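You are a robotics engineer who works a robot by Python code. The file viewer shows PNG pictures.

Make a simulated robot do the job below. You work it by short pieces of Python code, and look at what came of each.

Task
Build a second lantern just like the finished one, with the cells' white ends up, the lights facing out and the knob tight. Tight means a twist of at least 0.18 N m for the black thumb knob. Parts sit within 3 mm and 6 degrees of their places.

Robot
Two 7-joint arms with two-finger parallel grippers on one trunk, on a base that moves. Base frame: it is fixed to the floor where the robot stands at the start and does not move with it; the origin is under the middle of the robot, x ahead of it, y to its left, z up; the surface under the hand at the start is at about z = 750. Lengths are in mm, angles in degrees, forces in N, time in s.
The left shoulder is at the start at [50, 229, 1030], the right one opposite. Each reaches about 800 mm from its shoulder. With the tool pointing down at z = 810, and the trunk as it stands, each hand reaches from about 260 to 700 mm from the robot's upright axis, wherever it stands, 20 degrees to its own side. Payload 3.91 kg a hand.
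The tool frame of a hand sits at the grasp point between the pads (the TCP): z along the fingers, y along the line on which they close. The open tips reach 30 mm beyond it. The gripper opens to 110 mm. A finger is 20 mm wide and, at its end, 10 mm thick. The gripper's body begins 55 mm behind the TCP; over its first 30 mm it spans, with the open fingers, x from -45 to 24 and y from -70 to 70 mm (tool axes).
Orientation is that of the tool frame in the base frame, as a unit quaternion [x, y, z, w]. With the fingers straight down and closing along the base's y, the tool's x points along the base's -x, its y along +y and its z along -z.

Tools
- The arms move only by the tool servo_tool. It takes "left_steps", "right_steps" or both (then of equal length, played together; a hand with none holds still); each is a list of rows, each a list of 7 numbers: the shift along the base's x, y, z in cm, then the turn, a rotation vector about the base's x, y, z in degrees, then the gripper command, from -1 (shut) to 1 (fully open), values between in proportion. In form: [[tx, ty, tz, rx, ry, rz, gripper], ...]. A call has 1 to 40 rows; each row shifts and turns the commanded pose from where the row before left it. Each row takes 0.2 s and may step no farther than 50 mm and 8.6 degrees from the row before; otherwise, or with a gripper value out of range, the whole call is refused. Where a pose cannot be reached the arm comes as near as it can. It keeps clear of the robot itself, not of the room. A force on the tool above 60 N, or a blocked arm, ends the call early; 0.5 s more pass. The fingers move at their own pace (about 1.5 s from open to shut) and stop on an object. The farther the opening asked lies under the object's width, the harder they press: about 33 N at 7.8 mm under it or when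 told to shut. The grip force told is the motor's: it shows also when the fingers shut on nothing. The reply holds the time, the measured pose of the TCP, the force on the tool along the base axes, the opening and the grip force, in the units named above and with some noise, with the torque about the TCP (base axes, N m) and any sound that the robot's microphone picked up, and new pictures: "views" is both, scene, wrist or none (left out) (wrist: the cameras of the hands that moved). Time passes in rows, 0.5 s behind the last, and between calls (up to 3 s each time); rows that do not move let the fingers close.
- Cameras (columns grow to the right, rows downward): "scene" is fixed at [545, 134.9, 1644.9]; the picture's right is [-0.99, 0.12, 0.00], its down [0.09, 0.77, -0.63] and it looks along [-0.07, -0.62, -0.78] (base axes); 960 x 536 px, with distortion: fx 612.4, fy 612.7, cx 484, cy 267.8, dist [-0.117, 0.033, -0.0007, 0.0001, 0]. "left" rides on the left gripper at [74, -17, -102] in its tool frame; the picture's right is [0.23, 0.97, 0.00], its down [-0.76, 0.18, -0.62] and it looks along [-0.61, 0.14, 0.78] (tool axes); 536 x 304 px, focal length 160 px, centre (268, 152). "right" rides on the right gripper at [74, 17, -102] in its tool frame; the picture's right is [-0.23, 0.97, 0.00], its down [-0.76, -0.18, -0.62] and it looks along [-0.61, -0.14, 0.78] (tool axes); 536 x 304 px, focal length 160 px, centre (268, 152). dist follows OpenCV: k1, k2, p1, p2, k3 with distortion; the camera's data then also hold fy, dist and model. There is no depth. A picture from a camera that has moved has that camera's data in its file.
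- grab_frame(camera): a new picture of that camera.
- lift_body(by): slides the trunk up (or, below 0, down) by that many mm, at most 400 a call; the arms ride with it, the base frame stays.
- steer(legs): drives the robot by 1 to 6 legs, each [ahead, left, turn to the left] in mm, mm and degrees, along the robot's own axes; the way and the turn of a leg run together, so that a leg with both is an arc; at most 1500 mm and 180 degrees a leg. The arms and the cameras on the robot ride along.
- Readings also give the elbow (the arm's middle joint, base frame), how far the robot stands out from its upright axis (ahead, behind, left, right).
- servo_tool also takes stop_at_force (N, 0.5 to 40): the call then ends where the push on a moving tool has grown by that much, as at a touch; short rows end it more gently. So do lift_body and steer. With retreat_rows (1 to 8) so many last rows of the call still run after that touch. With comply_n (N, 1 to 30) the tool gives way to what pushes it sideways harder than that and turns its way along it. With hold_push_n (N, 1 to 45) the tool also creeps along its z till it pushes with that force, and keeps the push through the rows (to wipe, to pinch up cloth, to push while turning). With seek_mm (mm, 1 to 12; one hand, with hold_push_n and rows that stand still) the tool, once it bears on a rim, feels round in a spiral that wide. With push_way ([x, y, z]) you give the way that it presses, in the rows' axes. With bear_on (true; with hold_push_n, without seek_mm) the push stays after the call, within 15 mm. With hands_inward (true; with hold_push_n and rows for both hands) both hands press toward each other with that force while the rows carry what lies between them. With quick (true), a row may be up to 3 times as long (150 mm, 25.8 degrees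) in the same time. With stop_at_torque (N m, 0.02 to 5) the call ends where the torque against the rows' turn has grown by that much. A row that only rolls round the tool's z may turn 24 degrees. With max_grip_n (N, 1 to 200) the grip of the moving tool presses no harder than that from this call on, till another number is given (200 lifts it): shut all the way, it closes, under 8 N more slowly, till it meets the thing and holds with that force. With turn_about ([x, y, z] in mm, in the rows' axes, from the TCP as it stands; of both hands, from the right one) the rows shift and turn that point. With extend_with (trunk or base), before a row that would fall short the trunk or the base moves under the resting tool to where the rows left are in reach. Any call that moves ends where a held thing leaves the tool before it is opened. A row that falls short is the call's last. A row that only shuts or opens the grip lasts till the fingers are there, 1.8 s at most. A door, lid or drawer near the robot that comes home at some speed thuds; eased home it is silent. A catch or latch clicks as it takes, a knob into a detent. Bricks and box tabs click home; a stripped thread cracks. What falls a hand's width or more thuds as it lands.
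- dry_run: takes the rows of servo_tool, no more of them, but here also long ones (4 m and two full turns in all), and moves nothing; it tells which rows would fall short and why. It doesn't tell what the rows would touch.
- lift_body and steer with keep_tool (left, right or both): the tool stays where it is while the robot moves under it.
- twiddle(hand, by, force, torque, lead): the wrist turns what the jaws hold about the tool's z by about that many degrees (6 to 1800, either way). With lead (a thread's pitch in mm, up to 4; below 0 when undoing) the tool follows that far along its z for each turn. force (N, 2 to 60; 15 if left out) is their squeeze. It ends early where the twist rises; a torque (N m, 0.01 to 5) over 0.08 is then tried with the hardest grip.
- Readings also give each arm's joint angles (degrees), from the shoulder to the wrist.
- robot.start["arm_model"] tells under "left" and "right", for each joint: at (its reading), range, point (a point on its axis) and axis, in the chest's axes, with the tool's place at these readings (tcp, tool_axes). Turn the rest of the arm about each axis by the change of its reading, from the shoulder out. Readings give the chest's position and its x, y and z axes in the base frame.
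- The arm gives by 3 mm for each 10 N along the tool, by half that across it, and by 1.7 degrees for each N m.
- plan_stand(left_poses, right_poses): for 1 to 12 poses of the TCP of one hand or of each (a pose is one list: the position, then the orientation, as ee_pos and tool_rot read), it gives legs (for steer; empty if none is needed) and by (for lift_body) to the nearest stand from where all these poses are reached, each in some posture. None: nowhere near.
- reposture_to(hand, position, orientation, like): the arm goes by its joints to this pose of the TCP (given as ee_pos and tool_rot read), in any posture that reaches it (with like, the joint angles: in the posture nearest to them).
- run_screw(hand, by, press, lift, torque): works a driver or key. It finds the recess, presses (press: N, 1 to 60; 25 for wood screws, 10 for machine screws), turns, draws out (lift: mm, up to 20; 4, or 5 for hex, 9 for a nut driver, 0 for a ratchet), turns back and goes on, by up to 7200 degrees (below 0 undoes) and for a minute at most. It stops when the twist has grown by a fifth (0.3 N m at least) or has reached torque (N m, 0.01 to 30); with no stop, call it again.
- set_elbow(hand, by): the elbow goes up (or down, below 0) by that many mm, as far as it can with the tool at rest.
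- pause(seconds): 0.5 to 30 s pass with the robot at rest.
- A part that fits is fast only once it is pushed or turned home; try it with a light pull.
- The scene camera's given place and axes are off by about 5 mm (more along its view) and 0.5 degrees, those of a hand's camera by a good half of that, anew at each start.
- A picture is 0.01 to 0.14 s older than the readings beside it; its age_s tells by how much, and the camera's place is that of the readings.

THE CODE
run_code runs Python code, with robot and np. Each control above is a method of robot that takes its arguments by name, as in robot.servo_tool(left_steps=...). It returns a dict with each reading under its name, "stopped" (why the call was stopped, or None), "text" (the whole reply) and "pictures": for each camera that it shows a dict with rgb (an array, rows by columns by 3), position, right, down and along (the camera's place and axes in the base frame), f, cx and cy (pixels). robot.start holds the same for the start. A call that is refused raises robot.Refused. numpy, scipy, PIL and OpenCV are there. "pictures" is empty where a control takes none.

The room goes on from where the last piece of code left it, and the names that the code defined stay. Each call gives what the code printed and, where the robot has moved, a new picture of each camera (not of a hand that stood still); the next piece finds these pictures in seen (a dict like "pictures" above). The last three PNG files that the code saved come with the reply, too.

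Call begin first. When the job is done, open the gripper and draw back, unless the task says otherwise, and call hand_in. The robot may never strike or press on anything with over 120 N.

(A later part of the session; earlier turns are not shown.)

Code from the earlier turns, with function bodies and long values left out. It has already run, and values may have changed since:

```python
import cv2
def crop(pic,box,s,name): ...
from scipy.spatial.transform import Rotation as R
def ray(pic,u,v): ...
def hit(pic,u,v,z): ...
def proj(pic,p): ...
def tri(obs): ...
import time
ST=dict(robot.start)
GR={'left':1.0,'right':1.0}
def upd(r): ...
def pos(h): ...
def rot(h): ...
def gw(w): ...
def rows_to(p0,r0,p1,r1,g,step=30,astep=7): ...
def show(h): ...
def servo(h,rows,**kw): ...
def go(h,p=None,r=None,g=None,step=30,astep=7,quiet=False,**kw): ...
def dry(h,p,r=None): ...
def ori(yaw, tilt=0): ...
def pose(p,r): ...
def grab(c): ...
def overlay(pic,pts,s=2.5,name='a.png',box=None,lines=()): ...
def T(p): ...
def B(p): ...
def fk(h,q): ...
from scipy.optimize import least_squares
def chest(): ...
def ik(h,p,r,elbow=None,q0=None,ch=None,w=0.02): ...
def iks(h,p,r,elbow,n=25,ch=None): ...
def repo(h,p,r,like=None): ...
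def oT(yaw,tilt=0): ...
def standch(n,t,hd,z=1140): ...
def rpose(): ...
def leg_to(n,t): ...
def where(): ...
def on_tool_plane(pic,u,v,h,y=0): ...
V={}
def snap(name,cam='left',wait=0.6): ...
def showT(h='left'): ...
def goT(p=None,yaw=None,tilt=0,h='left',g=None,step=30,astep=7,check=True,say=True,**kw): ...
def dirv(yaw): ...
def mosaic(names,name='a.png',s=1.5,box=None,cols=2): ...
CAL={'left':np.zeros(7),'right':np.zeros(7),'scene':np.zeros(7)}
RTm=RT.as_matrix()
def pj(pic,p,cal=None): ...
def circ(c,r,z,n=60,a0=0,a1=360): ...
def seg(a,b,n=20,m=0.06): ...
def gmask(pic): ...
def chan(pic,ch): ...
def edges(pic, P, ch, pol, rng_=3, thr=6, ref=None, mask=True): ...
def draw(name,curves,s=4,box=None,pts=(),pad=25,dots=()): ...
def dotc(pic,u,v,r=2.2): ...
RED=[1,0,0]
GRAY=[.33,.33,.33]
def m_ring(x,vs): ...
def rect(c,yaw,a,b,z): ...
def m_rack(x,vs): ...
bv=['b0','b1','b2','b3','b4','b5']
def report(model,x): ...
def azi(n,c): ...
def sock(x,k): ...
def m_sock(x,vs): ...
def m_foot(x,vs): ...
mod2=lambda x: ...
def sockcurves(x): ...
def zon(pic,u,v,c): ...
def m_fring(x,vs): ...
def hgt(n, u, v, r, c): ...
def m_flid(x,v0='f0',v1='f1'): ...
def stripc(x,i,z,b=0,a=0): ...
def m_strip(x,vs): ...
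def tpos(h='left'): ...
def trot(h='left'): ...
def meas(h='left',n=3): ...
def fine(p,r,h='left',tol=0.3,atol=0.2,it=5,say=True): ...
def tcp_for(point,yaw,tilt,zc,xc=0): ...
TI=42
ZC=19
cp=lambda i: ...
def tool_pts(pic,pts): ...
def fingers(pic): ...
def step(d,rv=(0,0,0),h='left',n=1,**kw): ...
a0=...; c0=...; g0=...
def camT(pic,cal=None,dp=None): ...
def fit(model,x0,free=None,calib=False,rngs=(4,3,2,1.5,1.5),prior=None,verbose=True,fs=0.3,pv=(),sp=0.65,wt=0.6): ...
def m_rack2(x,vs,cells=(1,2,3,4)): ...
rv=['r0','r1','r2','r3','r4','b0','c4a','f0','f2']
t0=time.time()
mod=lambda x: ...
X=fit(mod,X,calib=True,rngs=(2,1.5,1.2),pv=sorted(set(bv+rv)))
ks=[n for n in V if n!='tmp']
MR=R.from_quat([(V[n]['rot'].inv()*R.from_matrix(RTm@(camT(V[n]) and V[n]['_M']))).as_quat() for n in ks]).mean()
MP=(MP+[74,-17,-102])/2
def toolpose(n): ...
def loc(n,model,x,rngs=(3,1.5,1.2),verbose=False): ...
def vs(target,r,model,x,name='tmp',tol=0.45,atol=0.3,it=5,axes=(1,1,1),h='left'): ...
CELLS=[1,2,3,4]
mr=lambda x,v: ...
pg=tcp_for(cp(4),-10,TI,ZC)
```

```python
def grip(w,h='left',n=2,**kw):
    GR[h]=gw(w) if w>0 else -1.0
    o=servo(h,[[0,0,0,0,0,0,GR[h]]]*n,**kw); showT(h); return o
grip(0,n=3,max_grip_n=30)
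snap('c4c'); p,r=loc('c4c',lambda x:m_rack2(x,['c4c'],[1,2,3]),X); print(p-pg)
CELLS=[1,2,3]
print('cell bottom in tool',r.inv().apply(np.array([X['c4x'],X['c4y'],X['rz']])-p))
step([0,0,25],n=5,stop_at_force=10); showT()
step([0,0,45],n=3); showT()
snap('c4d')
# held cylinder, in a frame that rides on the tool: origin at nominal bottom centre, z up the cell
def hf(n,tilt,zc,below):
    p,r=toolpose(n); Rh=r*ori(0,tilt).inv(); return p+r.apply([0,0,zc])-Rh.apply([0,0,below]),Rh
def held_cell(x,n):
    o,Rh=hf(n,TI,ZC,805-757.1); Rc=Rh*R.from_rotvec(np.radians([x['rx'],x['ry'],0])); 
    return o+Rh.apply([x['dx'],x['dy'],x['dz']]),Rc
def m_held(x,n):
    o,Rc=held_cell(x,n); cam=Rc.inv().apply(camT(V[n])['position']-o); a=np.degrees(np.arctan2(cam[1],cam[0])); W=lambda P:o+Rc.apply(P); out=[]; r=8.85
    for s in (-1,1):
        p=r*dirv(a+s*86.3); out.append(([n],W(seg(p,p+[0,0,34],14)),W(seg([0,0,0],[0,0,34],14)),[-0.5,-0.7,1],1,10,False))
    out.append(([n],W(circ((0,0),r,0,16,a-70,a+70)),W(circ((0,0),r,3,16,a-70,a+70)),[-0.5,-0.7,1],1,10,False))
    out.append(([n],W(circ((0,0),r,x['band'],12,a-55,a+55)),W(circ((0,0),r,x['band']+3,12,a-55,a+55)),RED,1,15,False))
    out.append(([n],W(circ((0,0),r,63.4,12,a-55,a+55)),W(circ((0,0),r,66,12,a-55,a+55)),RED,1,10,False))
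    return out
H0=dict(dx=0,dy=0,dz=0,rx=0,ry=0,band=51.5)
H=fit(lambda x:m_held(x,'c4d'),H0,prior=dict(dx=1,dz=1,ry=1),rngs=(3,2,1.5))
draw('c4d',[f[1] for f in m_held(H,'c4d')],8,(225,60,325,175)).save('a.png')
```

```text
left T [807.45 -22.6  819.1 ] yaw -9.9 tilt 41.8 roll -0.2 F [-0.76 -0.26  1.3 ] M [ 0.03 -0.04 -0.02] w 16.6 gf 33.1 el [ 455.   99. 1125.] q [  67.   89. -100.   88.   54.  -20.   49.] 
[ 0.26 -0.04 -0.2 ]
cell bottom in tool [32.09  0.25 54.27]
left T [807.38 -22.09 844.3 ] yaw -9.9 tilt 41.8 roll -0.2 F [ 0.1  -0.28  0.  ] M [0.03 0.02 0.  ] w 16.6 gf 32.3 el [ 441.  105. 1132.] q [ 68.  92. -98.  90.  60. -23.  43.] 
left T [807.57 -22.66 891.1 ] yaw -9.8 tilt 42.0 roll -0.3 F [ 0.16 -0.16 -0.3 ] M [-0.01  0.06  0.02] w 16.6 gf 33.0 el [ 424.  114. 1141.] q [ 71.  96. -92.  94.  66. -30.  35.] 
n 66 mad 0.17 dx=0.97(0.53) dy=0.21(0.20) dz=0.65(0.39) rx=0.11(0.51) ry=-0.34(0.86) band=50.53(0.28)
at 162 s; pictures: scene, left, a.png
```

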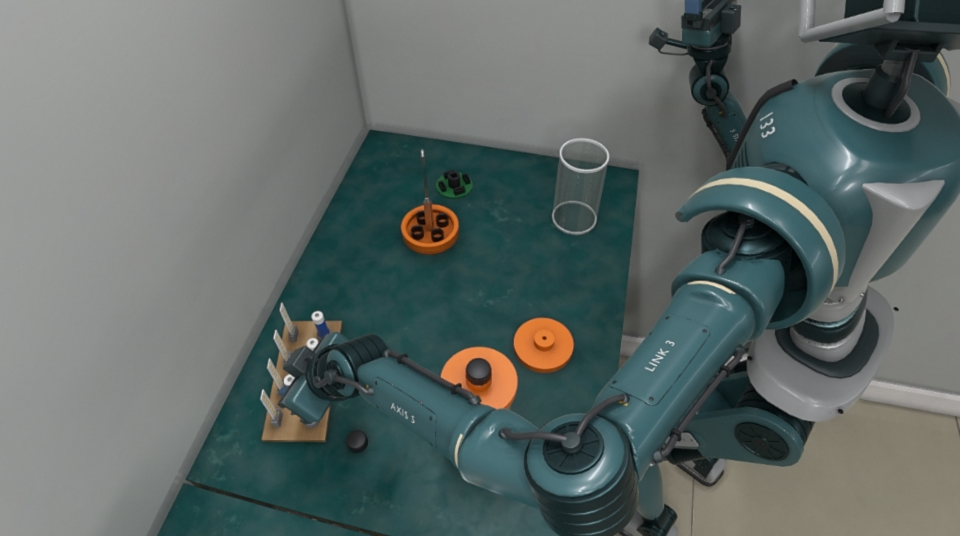

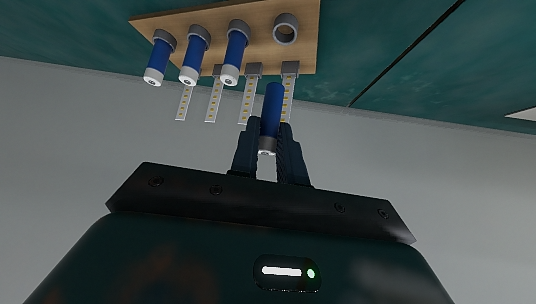

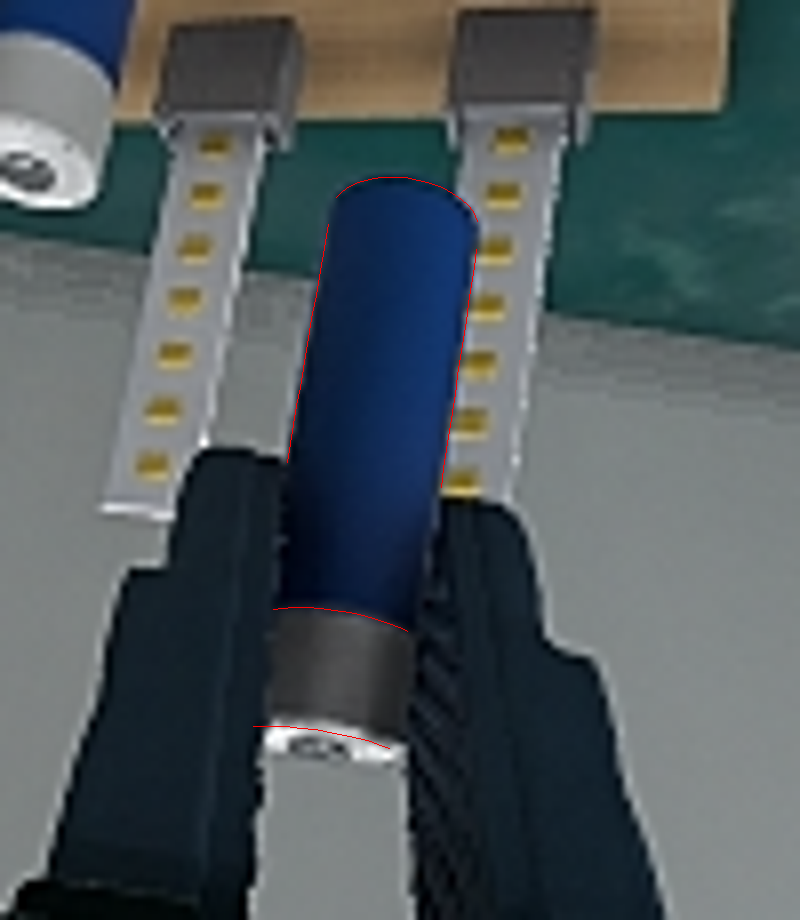

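```python
def boxpts(xs,ys,zs,d=8):
    g=np.meshgrid(*[np.linspace(a,b,max(2,int(abs(b-a)/d)+1)) for a,b in (xs,ys,zs)]); return np.stack([a.ravel() for a in g],1)
_w=np.vstack([circ((0,0),48,z,24) for z in range(-110,-245,-12)])
HB={h:np.vstack([boxpts((-45,24),(-70,70),(-55,-110)),boxpts((-80,-45),(-24,24),(-65,-115)),boxpts((65,103),(-40,5) if h=='left' else (-5,40),(-95,-142)),_w]) for h in ('left','right')}
OBS={'fin':(558,-64,56,934),'finknob':(558,-64,16,966),'rod':(746.7,-451.5,3,962),'tube':(482,-560,47,914),'base':(746.7,-451.5,55,774)}
def clear(p,r,h='left',w=None,skip=()):
    w=(ST[h+'_grip_width'] if w is None else w)/2
    P=np.vstack([HB[h]]+[boxpts((-10,10),(s*w,s*(w+10)),(30,5),6) for s in(1,-1)]+[boxpts((-10,10),(s*w,s*(w+18)),(5,-55),6) for s in(1,-1)])
    P=r.apply(P)+p; o={'back':975-P[:,0].max(),'side':P[:,1].min()+742,'table':P[:,2].min()-752}
    for k,(x,y,rr,z) in OBS.items():
        a=np.maximum(np.hypot(P[:,0]-x,P[:,1]-y)-rr,0); b=np.maximum(P[:,2]-z,0); o[k]=np.hypot(a,b).min()
    return {k:v for k,v in o.items() if k not in skip}
_goT=goT
def goT(p=None,yaw=None,tilt=0,h='left',g=None,margin=8,skip=(),**kw):
    p0=tpos(h); r0=trot(h); p1=p0 if p is None else np.array(p,float); r1=r0 if yaw is None else ori(yaw,tilt)
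    rv=(r1*r0.inv()).as_rotvec(); n=int(max(2,np.linalg.norm(p1-p0)/10,np.degrees(np.linalg.norm(rv))/4)); worst=(1e9,'')
    w=max(ST[h+'_grip_width'],(g+1)*55 if g is not None else 0)
    for s in np.linspace(0,1,n+1)[1:]:
        c=clear(p0+(p1-p0)*s,R.from_rotvec(rv*s)*r0,h,w,skip); k=min(c,key=c.get); worst=min(worst,(c[k],k))
    if worst[0]<margin: raise Exception('clearance %.0f to %s'%worst)
    if worst[0]<30: print('  (clear %.0f %s)'%worst)
    return _goT(p,yaw,tilt,h,g,**kw)
BELOW=805-757.1
def cell_tcp(k,zb,yaw,H):
    s=sock(X,k); off=R.from_euler('z',yaw,degrees=True).apply([H['dx'],H['dy'],H['dz']])
    return tcp_for(s-off+[0,0,zb+BELOW],yaw,TI,ZC)
H=dict(H,dx=-0.1,dz=0.2,ry=0)
yw=X['sa']+90-180
goT([805,-30,945],-10,TI)
goT([800,-230,945],-20,TI)
goT(cell_tcp(1,815,yw,H)-50*dirv(yw),yw,TI)
goT(cell_tcp(1,790,yw,H),yw,TI,step=12)
snap('i1a')
def m_base(x,vs): return m_ring(x,vs)+m_sock(x,vs)+m_foot(x,vs)
print(loc('i1a',lambda x:m_base(x,['i1a']),X,verbose=True)[0]-cell_tcp(1,790,yw,H))
draw('i1a',[f[1] for f in m_ring(X,[])]+sockcurves(X)+[f[1] for f in m_held(H,'i1a')],6,(190,20,360,170)).save('a.png')
```

```text
(clear 24 fin)
left T [803.74 -30.46 943.7 ] yaw -10.1 tilt 41.9 roll 0.2 F [-0.29  0.22 -0.7 ] M [-0.02 -0.03  0.02] w 16.6 gf 33.0 el [ 414.  120. 1144.] q [ 74.  98. -86.  98.  70. -40.  31.] 
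left T [ 801.46 -227.28  942.8 ] yaw -19.6 tilt 42.7 roll 0.0 F [ 0.5   0.39 -0.9 ] M [-0.   -0.05 -0.01] w 16.6 gf 32.9 el [ 503.   55. 1124.] q [ 75.  77. -83. 105.  53. -52.  51.] 
left T [ 678.66 -390.97  879.5 ] yaw -43.3 tilt 42.0 roll -0.0 F [-0.44  0.06 -0.2 ] M [-0.03 -0.    0.01] w 16.6 gf 32.7 el [ 550.  -14. 1085.] q [ 72.  61. -92. 116.  38. -51.  60.] 
  (clear 12 rod)
left T [ 717.62 -424.15  852.2 ] yaw -43.2 tilt 41.8 roll 0.0 F [-0.25 -0.19  0.3 ] M [ 0.01 -0.01  0.02] w 16.6 gf 32.6 el [ 566.  -53. 1070.] q [ 70.  52. -92. 102.  40. -47.  56.] 
n 237 mad 0.15 
dp {'i1a': [0.3, -1.1, 0.1]}
[ 0.41 -0.65  0.04]
at 169 s; pictures: scene, left, a.png
```

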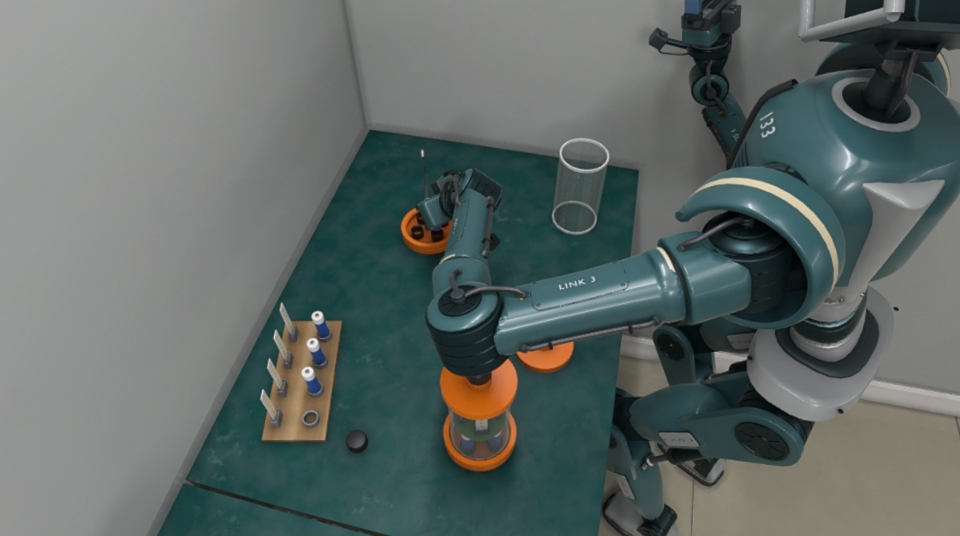

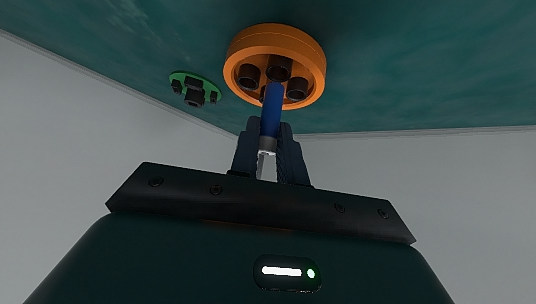

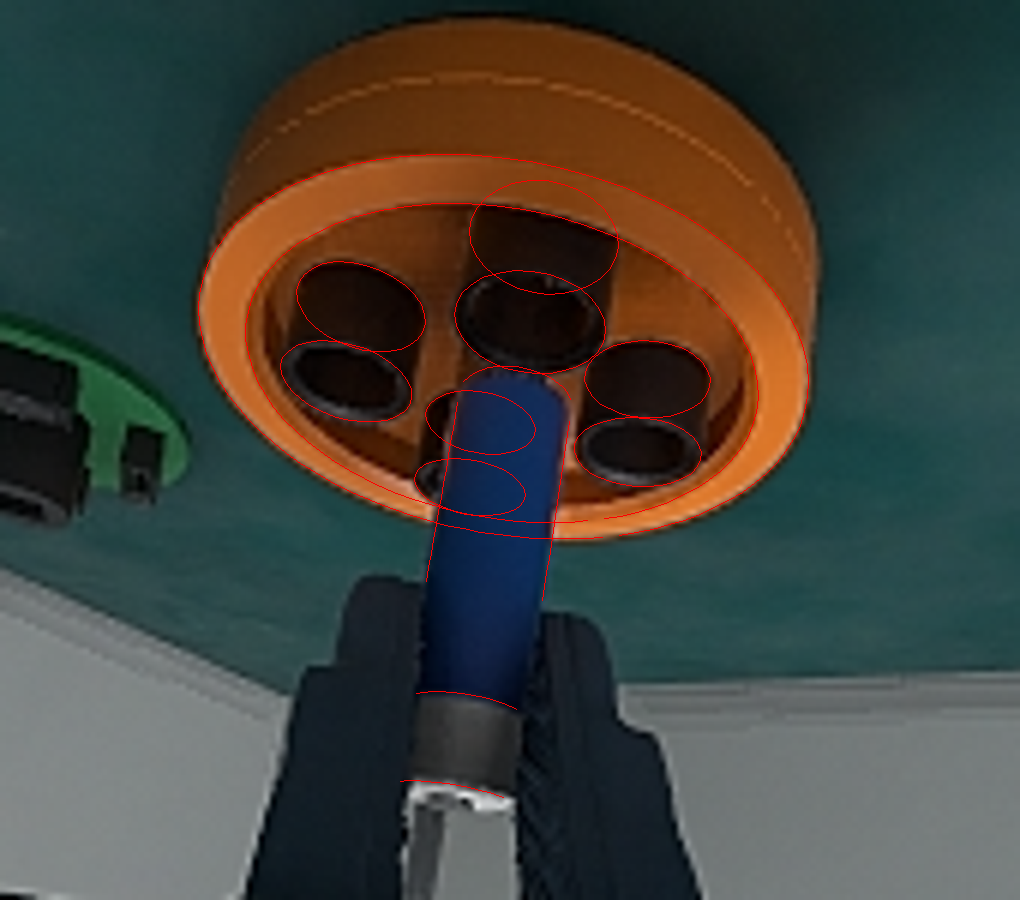

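```python
upd(robot.set_elbow(hand='left',by=100)); showT()
goT(cell_tcp(1,781,yw,H),yw,TI,step=5,stop_at_force=4)
vs(cell_tcp(1,781,yw,H),ori(yw,TI),m_base,X,'i1b',tol=0.5,atol=0.5,axes=(1,1,0))
showT()
draw('i1b',[f[1] for f in m_ring(X,[])]+sockcurves(X)+[f[1] for f in m_held(H,'i1b')],6,(190,20,360,170)).save('a.png')
```

```text
left T [ 717.27 -424.06  851.7 ] yaw -43.3 tilt 41.8 roll 0.0 F [-0.16  0.16 -0.5 ] M [0.08 0.02 0.02] w 16.6 gf 32.4 el [ 583.  -95. 1170.] q [ 100.   44. -132.  102.   35.  -33.   84.] 
  (clear 12 rod)
left T [ 716.78 -422.96  840.9 ] yaw -43.2 tilt 41.9 roll 0.1 F [-0.17  0.79 -0.2 ] M [ 0.01  0.01 -0.02] w 16.6 gf 33.2 el [ 584.  -91. 1153.] q [  96.   45. -129.  102.   35.  -34.   81.] 
  vs [-0.44  0.52  0.  ] [-0.05 -0.01  0.16] dp [ 1.49  0.35 -0.21]
  vs [0.81 0.38 0.  ] [-0.1  -0.05  0.13] dp [0.19 1.16 0.48]
  vs [-0.48  0.33  0.  ] [-0.11 -0.18  0.07] dp [-0.41 -1.16  0.92]
  vs [-0.57  0.35  0.  ] [-0.1  -0.16  0.07] dp [-0.36 -1.09  0.92]
  vs [-0.44 -0.76  0.  ] [0.03 0.   0.18] dp [-1.09  0.37  0.29]
  vs [0.39 0.61 0.  ] [-0.02  0.    0.19] dp [-0.66 -0.03 -0.91]
left T [ 717.8  -423.46  841.6 ] yaw -43.3 tilt 41.9 roll -0.1 F [ 0.22 -0.03 -0.8 ] M [ 0.   -0.01  0.04] w 16.6 gf 33.3 el [ 582.  -86. 1144.] q [  95.   46. -126.  102.   35.  -35.   79.]
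at 178 s; pictures: scene, left, a.png
```

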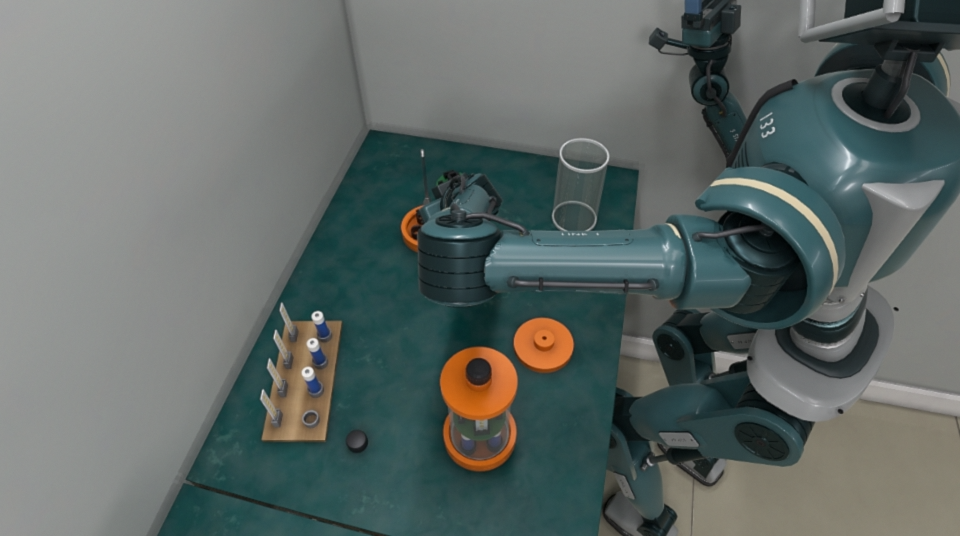

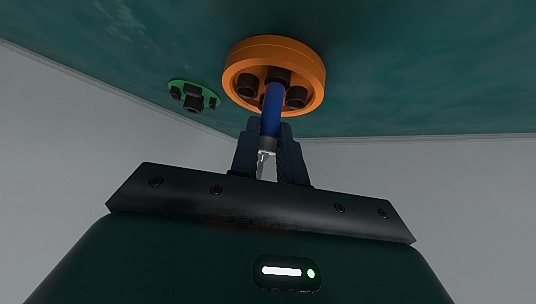

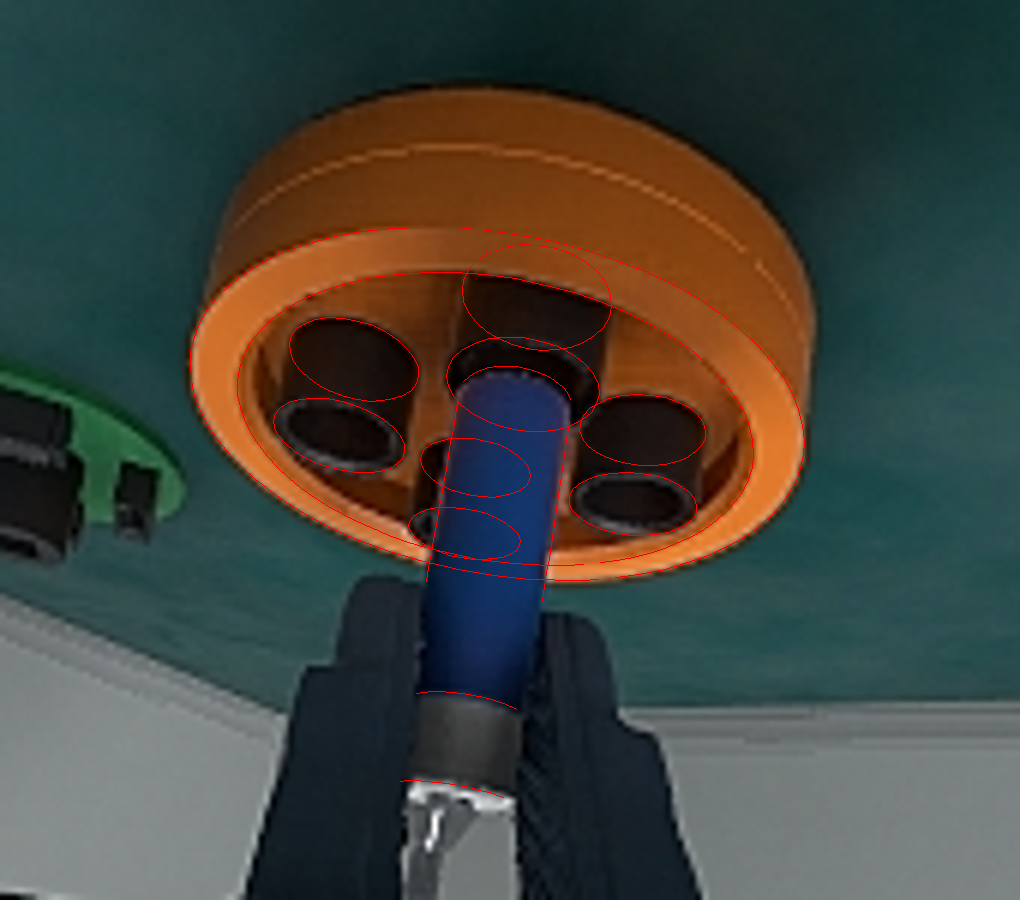

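```python
print(cell_tcp(1,761.65,yw,H))
o=step([0,0,-22],n=14,stop_at_force=5); showT(); print(o['text'][-400:]); print(o.keys())
snap('i1c'); showT()
draw('i1c',[f[1] for f in m_ring(X,[])]+sockcurves(X)+[f[1] for f in m_held(H,'i1c')],6,(190,20,360,170)).save('a.png')
```

```text
[ 716.93 -423.92  823.47]
left T [ 718.63 -424.01  822.  ] yaw -43.2 tilt 42.0 roll -0.0 F [-0.92 -0.11 -0.1 ] M [-0.03  0.01 -0.01] w 16.6 gf 32.7 el [ 583.  -89. 1130.] q [  91.   46. -125.  100.   32.  -34.   80.] stopped in row 14 (left hand): the force on the tool changed by as much as was asked; the commanded pose now lies on the row's line, as far along as the tool got
p): [-359.0, 144.0]
robot x, y, heading: [7.1, -353.7, -48.9]
stands out: [589.0, 295.0, 514.0, 308.0]
chest position: [6.7, -357.6, 1138.6]
chest axes: [[0.6569, -0.754, 0.0001], [0.754, 0.6569, 0.0], [-0.0001, 0.0, 1.0]]
stops so far: 2
stopped in row 14 (left hand): the force on the tool changed by as much as was asked; the commanded pose now lies on the row's line, as far along as the tool got
dict_keys(['stopped', 'text', 'time_s', 'left_ee_pos', 'left_tool_rot', 'left_ft_force', 'left_moment', 'left_grip_width', 'left_grasp_force', 'left_joint angles', 'left_elbow', 'right_ee_pos', 'right_tool_rot', 'right_ft_force', 'right_moment', 'right_grip_width', 'right_grasp_force', 'right_joint angles', 'right_elbow', "left joints allow a turn about the tool's z of", 'trunk travel left (down, up)', 'robot x, y, heading', 'stands out', 'chest position', 'chest axes', 'stops so far', 'stopped in row 14 (left hand)', 'pictures'])
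left T [ 718.6  -424.23  822.  ] yaw -43.2 tilt 41.7 roll 0.1 F [-0.62  1.16  0.7 ] M [0.1  0.04 0.01] w 16.6 gf 33.1 el [ 583.  -90. 1131.] q [  91.   46. -125.  100.   32.  -34.   80.]
at 182 s; pictures: scene, left, a.png
```

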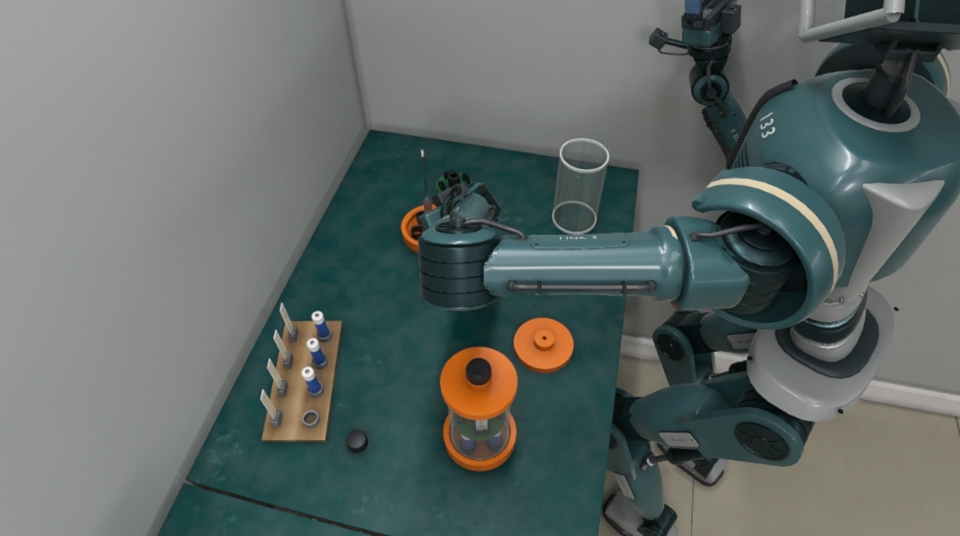

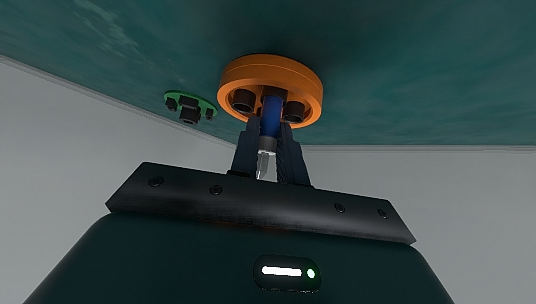

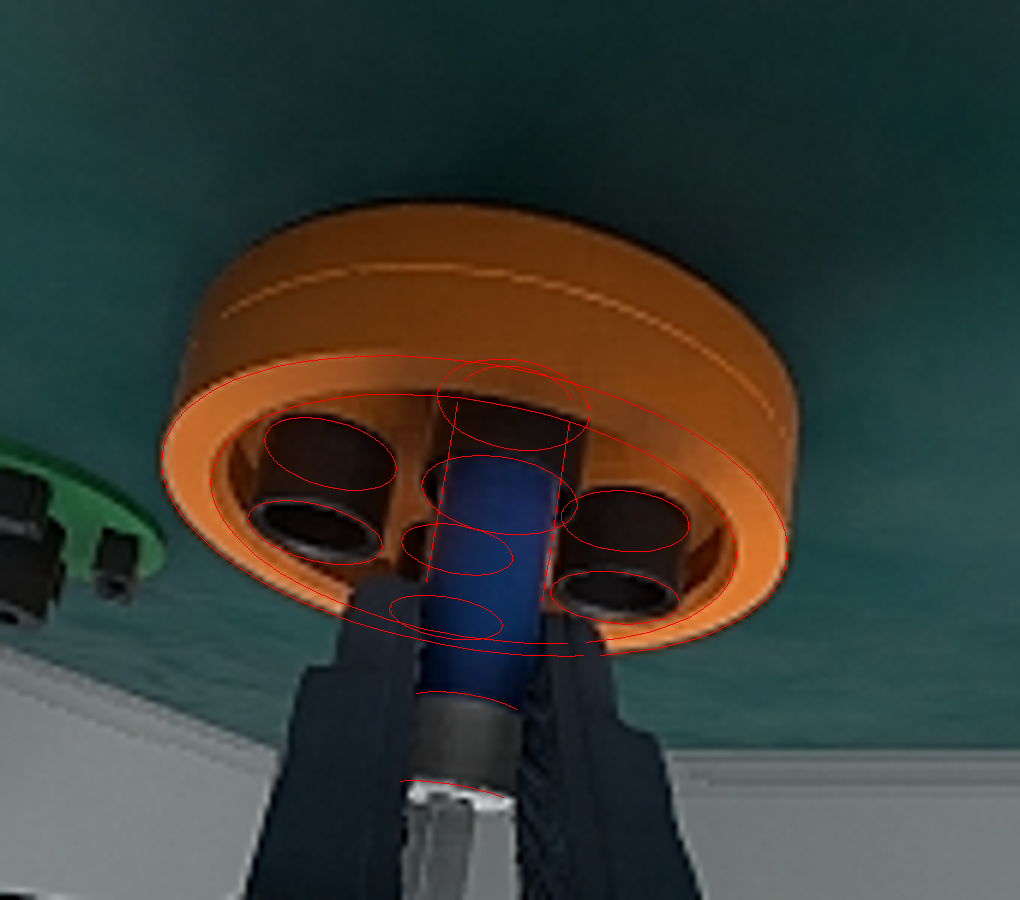

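```python
def elbow_up(zmin=1125,by=90,h='left'):
    e=T(ST[h+'_elbow'])
    if e[2]<zmin:
        upd(robot.set_elbow(hand=h,by=by)); print('  elbow',np.round(e),'->',np.round(T(ST[h+'_elbow'])))
def release_cell(yw):
    step([0,0,-4],n=4,stop_at_force=10); showT()
    grip(27,n=3)
    step(-14*dirv(yw)+[0,0,12],n=3); step(-40*dirv(yw)+[0,0,25],n=3); showT()
def pick_cell(i):
    global CELLS,H
    pg=tcp_for(cp(i),-10,TI,ZC)
    goT([800,-230,945],-20,TI,g=gw(34)); elbow_up()
    goT([max(pg[0]-10,805),pg[1],935],-10,TI); elbow_up()
    goT(pg+[0,0,42],-10,TI); elbow_up()
    vs(pg+[0,0,42],ori(-10,TI),mr,X,tol=1.2,atol=0.6,it=2)
    step([0,0,-42],n=6,stop_at_force=6); showT(); assert not ST['stopped']
    vs(pg,ori(-10,TI),mr,X,tol=0.8,atol=0.5,it=3)
    grip(0,n=3); CELLS.remove(i)
    snap('g'); p,r=loc('g',lambda x:m_rack2(x,['g'],CELLS),X)
    o,Rh=hf('g',TI,ZC,BELOW); d=Rh.inv().apply(np.array([X['c%dx'%i],X['c%dy'%i],X['rz']])-o); print('in hand',d)
    step([0,0,25],n=5,stop_at_force=10); assert not ST['stopped']
    step([0,0,45],n=3); showT(); snap('h')
    Hf=fit(lambda x:m_held(x,'h'),H0,prior=dict(dx=1,dz=1,ry=1),rngs=(3,2,1.5))
    H=dict(Hf,dx=(d[0]+Hf['dx']-1)/2,dz=d[2],ry=0)
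release_cell(yw)
goT([680,-370,900],-40,TI); snap('o1')
pick_cell(3)
mosaic([draw('o1',sockcurves(X),6,(190,0,360,130)),draw('h',[f[1] for f in m_held(H,'h')],6,(190,50,360,180))],'a.png')
```

```text
left T [ 718.19 -424.27  821.9 ] yaw -43.3 tilt 42.1 roll 0.2 F [0.86 3.59 6.5 ] M [ 0.13 -0.09  0.02] w 16.6 gf 33.3 el [ 581.  -87. 1130.] q [  91.   46. -124.  100.   32.  -35.   81.] 
left T [ 718.79 -424.17  822.1 ] yaw -43.3 tilt 42.1 roll 0.2 F [-0.25  0.12 -0.3 ] M [ 0.05 -0.    0.  ] w 26.8 gf 0.1 el [ 584.  -91. 1130.] q [  91.   46. -124.  100.   32.  -35.   80.] 
left T [ 679.26 -386.62  855.1 ] yaw -43.1 tilt 41.8 roll -0.0 F [-0.09 -0.35  1.2 ] M [ 0.02 -0.    0.  ] w 26.8 gf 0.1 el [ 566.  -39. 1145.] q [  95.   56. -124.  114.   31.  -41.   79.] 
left T [ 677.56 -368.15  901.2 ] yaw -39.9 tilt 41.7 roll -0.2 F [-0.24  0.98  0.6 ] M [-0.02  0.02  0.  ] w 26.8 gf 0.1 el [ 553.  -11. 1157.] q [  99.   62. -120.  120.   39.  -47.   73.] 
left T [ 799.59 -231.01  945.9 ] yaw -19.9 tilt 42.4 roll 0.1 F [ 0.11  0.89 -0.8 ] M [-0.    0.01 -0.03] w 33.7 gf 0.0 el [ 510.   50. 1163.] q [ 110.   75. -124.  105.   56.  -46.   57.] 
left T [809.05 -76.18 935.5 ] yaw -10.1 tilt 41.8 roll 0.0 F [ 1.17  0.3  -0.3 ] M [0.01 0.03 0.  ] w 33.7 gf 0.0 el [ 440.  103. 1131.] q [ 109.   93. -119.  100.   62.  -44.   39.] 
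  (clear 27 fin)
left T [818.02 -75.79 857.5 ] yaw -10.2 tilt 41.8 roll -0.0 F [ 0.23 -0.66  0.8 ] M [-0.01 -0.01  0.  ] w 33.7 gf 0.1 el [ 466.   91. 1131.] q [  99.   87. -126.   93.   53.  -30.   52.] 
  vs [1.7  1.16 2.5 ] [ 0.07 -0.2   0.27] dp [0.44 0.58 0.39]
  vs [-0.84  0.2   0.25] [ 0.04 -0.06  0.19] dp [-0.48 -0.79 -0.78]
left T [821.41 -73.65 821.4 ] yaw -10.3 tilt 41.6 roll 0.1 F [-0.78  1.32 -0.4 ] M [0.01 0.01 0.02] w 33.7 gf 0.1 el [ 482.   76. 1129.] q [  93.   82. -126.   89.   46.  -24.   62.] 
  vs [-1.37  0.2  -2.32] [-0.11 -0.18  0.23] dp [-1.52 -0.93 -0.43]
  vs [-0.11 -0.68 -0.26] [-0.1  -0.08  0.23] dp [-1.47  0.02  0.39]
left T [820.19 -72.91 819.3 ] yaw -10.0 tilt 42.2 roll -0.0 F [-0.7  -1.62 -0.2 ] M [-0.05  0.05  0.01] w 16.5 gf 33.2 el [ 482.   80. 1127.] q [  92.   83. -126.   89.   45.  -23.   63.] 
in hand [ 0.22 -0.69 -0.31]
left T [817.99 -71.78 888.3 ] yaw -10.2 tilt 42.0 roll 0.0 F [-0.38  0.18 -0.1 ] M [-0.07  0.02  0.03] w 16.5 gf 32.8 el [ 450.   99. 1132.] q [ 100.   90. -120.   95.   58.  -35.   45.] 
n 66 mad 0.11 dx=0.83(0.51) dy=0.13(0.19) dz=0.54(0.38) rx=-0.10(0.49) ry=-0.27(0.85) band=50.57(0.28)
at 203 s; pictures: scene, left
```

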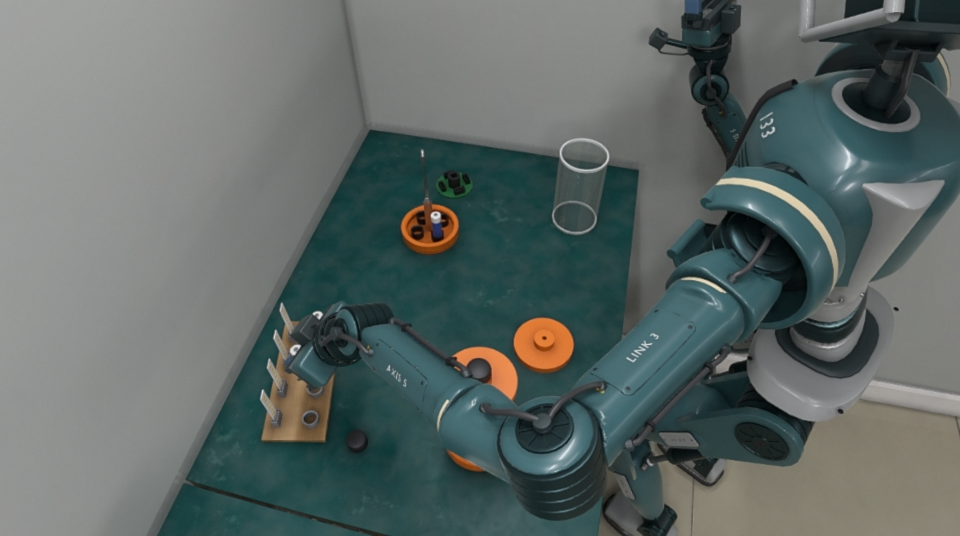

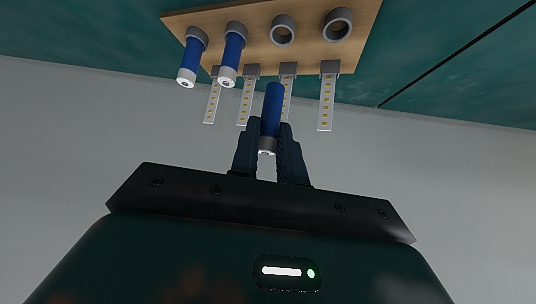

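```python
def to_base_from_rack():
    p=tpos(); goT([max(p[0]-10,805),p[1],945],-10,TI); elbow_up()
    goT([800,-230,945],-20,TI); elbow_up()
def place_cell(k,yw):
    global X
    goT(cell_tcp(k,830,yw,H)-55*dirv(yw),yw,TI); elbow_up()
    goT(cell_tcp(k,795,yw,H)-8*dirv(yw),yw,TI,step=12)
    snap('i'); X2=fit(lambda x:m_base(x,['i']),X,free=['sa'],pv=['i'],sp=1.5,rngs=(3,1.5,1.2))
    goT(cell_tcp(k,782,yw,H),yw,TI,step=5,stop_at_force=4); assert not ST['stopped']
    vs(cell_tcp(k,782,yw,H),ori(yw,TI),m_base,X,'i',tol=0.65,atol=0.5,axes=(1,1,0))
    z=toolpose('i')[0][2]
    step([0,0,820.5-z],n=14,stop_at_force=5); showT()
    snap('j'); print('seat z',loc('j',lambda x:m_base(x,['j']),X)[0])
    mosaic([draw(n,[f[1] for f in m_ring(X,[])]+sockcurves(X)+[f[1] for f in m_held(H,n)],5,(190,20,360,170)) for n in 'ij'],'a.png')
to_base_from_rack()
goT([680,-390,915],-35,TI); elbow_up()
goT([660,-451,910],0,TI); elbow_up()
place_cell(2,X['sa'])
```

```text
(clear 28 fin)
left T [809.1 -73.3 946.7] yaw -9.7 tilt 42.1 roll 0.1 F [ 0.03  0.22 -0.3 ] M [-0.01  0.03  0.01] w 16.5 gf 33.1 el [ 433.  110. 1131.] q [ 104.   94. -112.  101.   62.  -46.   39.] 
left T [ 799.36 -230.66  940.8 ] yaw -20.1 tilt 41.8 roll -0.2 F [-0.14  0.69 -0.6 ] M [ 0.02 -0.    0.  ] w 16.5 gf 33.2 el [ 509.   50. 1147.] q [  98.   76. -109.  104.   56.  -48.   54.] 
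left T [ 681.99 -387.15  915.2 ] yaw -34.8 tilt 42.2 roll 0.3 F [0.28 0.1  0.3 ] M [-0.01  0.03  0.02] w 16.5 gf 33.3 el [ 562.  -29. 1142.] q [  93.   58. -110.  119.   40.  -56.   75.] 
  (clear 29 tube)
left T [ 659.53 -451.91  910.3 ] yaw -0.3 tilt 42.1 roll 0.0 F [ 0.34  0.54 -0.3 ] M [0.04 0.01 0.01] w 16.5 gf 33.5 el [ 592. -166. 1122.] q [  88.   32. -103.  108.   43.  -90.  110.] 
  elbow [ 592. -166. 1122.] -> [ 579. -201. 1215.]
Traceback (most recent call last):
  File "code38", line 19, in <module>
    place_cell(2,X['sa'])
    ~~~~~~~~~~^^^^^^^^^^^
  File "code38", line 7, in place_cell
    goT(cell_tcp(k,830,yw,H)-55*dirv(yw),yw,TI); elbow_up()
    ~~~^^^^^^^^^^^^^^^^^^^^^^^^^^^^^^^^^^^^^^^^
  File "code34", line 21, in goT
    if worst[0]<margin: raise Exception('clearance %.0f to %s'%worst)
                        ^^^^^^^^^^^^^^^^^^^^^^^^^^^^^^^^^^^^^^^^^^^^^
Exception: clearance 4 to tube
at 210 s; pictures: scene, left
```

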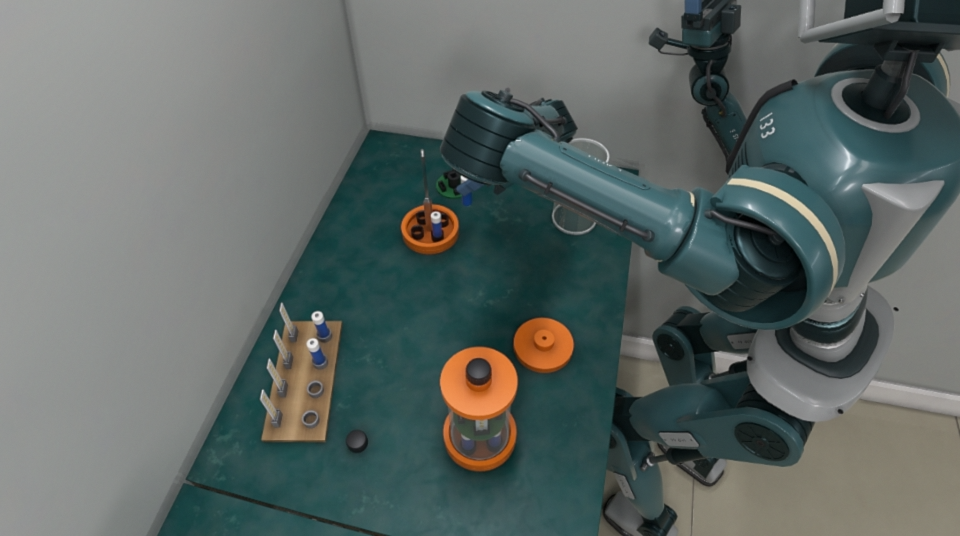

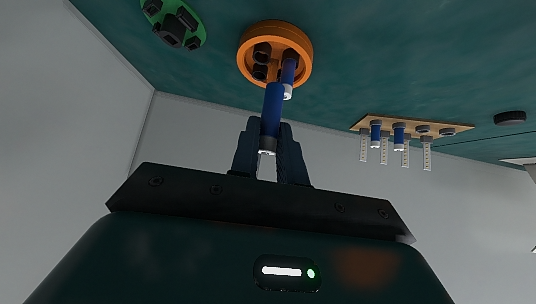

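```python
def place_cell(k,yw):
    goT(cell_tcp(k,850,yw,H)-25*dirv(yw),yw,TI); elbow_up()
    goT(cell_tcp(k,795,yw,H)-8*dirv(yw),yw,TI,step=12)
    snap('i'); X2=fit(lambda x:m_base(x,['i']),X,free=['sa'],pv=['i'],sp=1.5,rngs=(3,1.5,1.2))
    goT(cell_tcp(k,782,yw,H),yw,TI,step=5,stop_at_force=4); assert not ST['stopped']
    vs(cell_tcp(k,782,yw,H),ori(yw,TI),m_base,X,'i',tol=0.65,atol=0.5,axes=(1,1,0))
    z=toolpose('i')[0][2]
    step([0,0,820.5-z],n=14,stop_at_force=5); showT()
    snap('j'); print('seat z',loc('j',lambda x:m_base(x,['j']),X)[0])
    mosaic([draw(n,[f[1] for f in m_ring(X,[])]+sockcurves(X)+[f[1] for f in m_held(H,n)],5,(190,20,360,170)) for n in 'ij'],'p%d.png'%k)
goT([675,-455,950],0,TI)
yw=X['sa']
goT(cell_tcp(2,885,yw,H)-28*dirv(yw),yw,TI)
place_cell(2,yw)
```

```text
left T [ 675.72 -455.78  949.6 ] yaw -0.1 tilt 42.1 roll -0.1 F [ 0.61 -0.53  0.  ] M [0.02 0.05 0.01] w 16.5 gf 32.9 el [ 580. -190. 1223.] q [ 110.   26. -124.  106.   60.  -76.  116.] 
left T [ 699.88 -502.1   948.  ] yaw 47.1 tilt 41.9 roll 0.0 F [0.32 0.   0.4 ] M [-0.   -0.02 -0.02] w 16.5 gf 33.0 el [ 550. -313. 1176.] q [  98.    3. -117.   60.   79.  -99.  130.] 
left T [ 700.76 -497.66  911.7 ] yaw 46.9 tilt 42.0 roll -0.1 F [ 0.15  0.48 -0.1 ] M [ 0.01  0.03 -0.01] w 16.5 gf 32.9 el [ 547. -314. 1158.] q [  95.    3. -119.   59.   78.  -96.  132.] 
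  (clear 20 rod)
left T [ 714.55 -489.22  857.7 ] yaw 46.9 tilt 42.0 roll -0.1 F [ 0.54 -0.02 -0.3 ] M [-0.03 -0.03  0.02] w 16.5 gf 32.9 el [ 550. -318. 1123.] q [  89.    2. -121.   54.   75.  -91.  132.] 
n 219 mad 0.15 sa=47.06(0.32)
dp {'i': [0.7, -0.6, 1.8]}
  (clear 13 rod)
left T [ 718.8  -479.26  845.9 ] yaw 46.9 tilt 42.0 roll -0.1 F [ 0.31  0.64 -0.3 ] M [-0.01 -0.    0.  ] w 16.5 gf 32.6 el [ 548. -314. 1115.] q [  88.    3. -121.   54.   74.  -90.  132.] 
  vs [ 0.22 -0.34 -0.  ] [ 0.05  0.04 -0.12] dp [1.23 0.37 0.04]
left T [ 717.79 -481.52  822.9 ] yaw 46.9 tilt 42.0 roll -0.1 F [-0.67  0.08  0.6 ] M [0.01 0.03 0.01] w 16.5 gf 32.9 el [ 546. -321. 1097.] q [  84.    2. -122.   50.   72.  -88.  132.] stopped in row 14 (left hand): the force on the tool changed by as much as was asked; the commanded pose now lies on the row's line, as far along as the tool got
seat z [ 718.03 -481.79  823.56]
at 221 s; pictures: scene, left, p2.png
```

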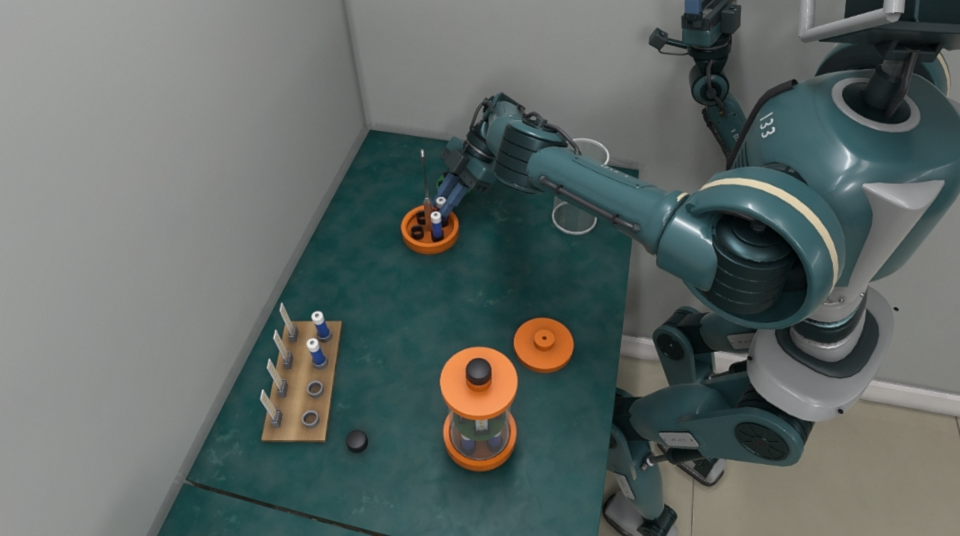

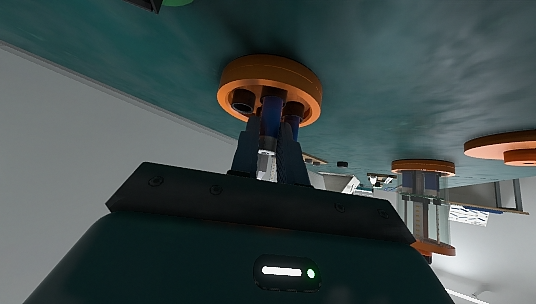

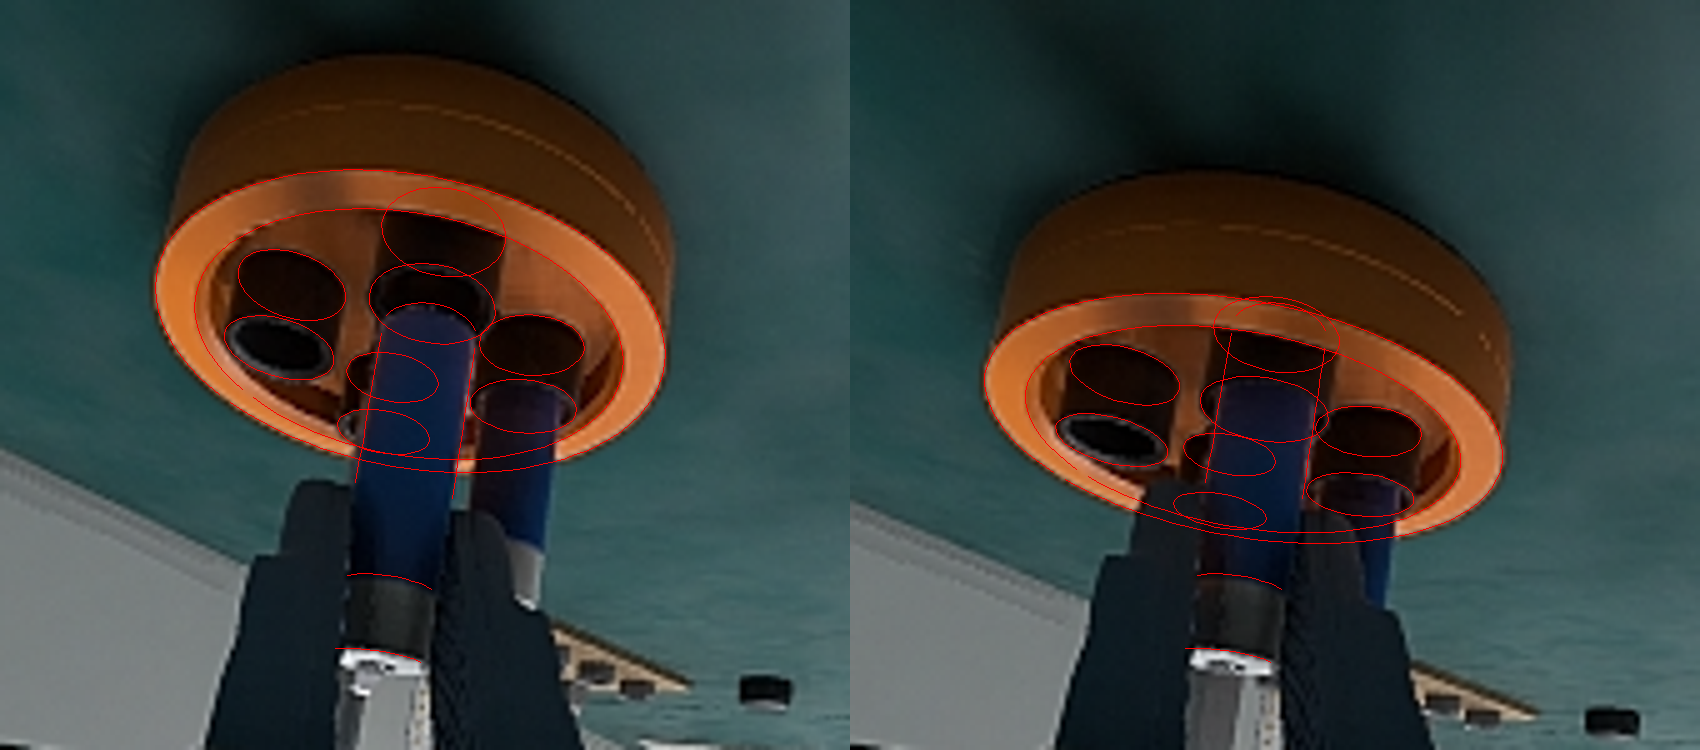

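```python
def release_cell(yw):
    step([0,0,-3],n=3,stop_at_force=10); showT()
    grip(27,n=3)
    step(-14*dirv(yw)+[0,0,12],n=3); step(-14*dirv(yw)+[0,0,40],n=3); showT()
release_cell(yw)
p=tpos(); goT([p[0],p[1],1010],yw,TI)
bc=np.array([X['bx'],X['by'],0])
goT(bc+[0,0,1020],50,0,g=gw(40)); snap('t0')
print(loc('t0',lambda x:m_base(x,['t0']),X,verbose=True)[0]-bc)
draw('t0',[f[1] for f in m_ring(X,[])]+sockcurves(X)+[seg(bc+[0,0,850],bc+[0,0,962],2,0)],6,(200,0,360,170)).save('a.png')
```

```text
left T [ 717.85 -481.71  822.7 ] yaw 46.8 tilt 42.3 roll 0.0 F [-2.26  1.01  8.6 ] M [0.11 0.02 0.01] w 16.5 gf 33.4 el [ 543. -321. 1095.] q [  84.    2. -122.   50.   72.  -88.  131.] 
left T [ 718.57 -481.04  822.5 ] yaw 46.9 tilt 42.0 roll -0.1 F [-0.85 -0.3   0.3 ] M [-0.03  0.02  0.03] w 26.7 gf 0.0 el [ 546. -317. 1097.] q [  84.    2. -121.   50.   72.  -88.  132.] 
left T [ 697.86 -499.94  871.  ] yaw 46.8 tilt 42.0 roll -0.0 F [-0.98  0.08  0.7 ] M [-0.    0.01 -0.03] w 26.7 gf 0.0 el [ 546. -323. 1126.] q [  89.    1. -118.   55.   74.  -94.  132.] 
left T [ 699.99 -502.7  1007.6 ] yaw 46.8 tilt 42.0 roll -0.0 F [-0.04  0.41  0.2 ] M [-0.01  0.03  0.02] w 26.7 gf 0.1 el [ 547. -306. 1202.] q [ 104.    4. -113.   61.   80. -105.  127.] 
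left T [ 748.02 -450.17 1021.8 ] yaw 50.2 tilt 0.1 roll 0.2 F [0.15 0.48 0.6 ] M [0.04 0.01 0.01] w 39.5 gf 0.0 el [ 584. -198. 1189.] q [101.  26. -96.  57.  99. -94. 111.] 
n 241 mad 0.13 
dp {'t0': [1.3, 0.8, -0.2]}
[   0.54    0.25 1023.85]
at 229 s; pictures: scene, left, a.png
```

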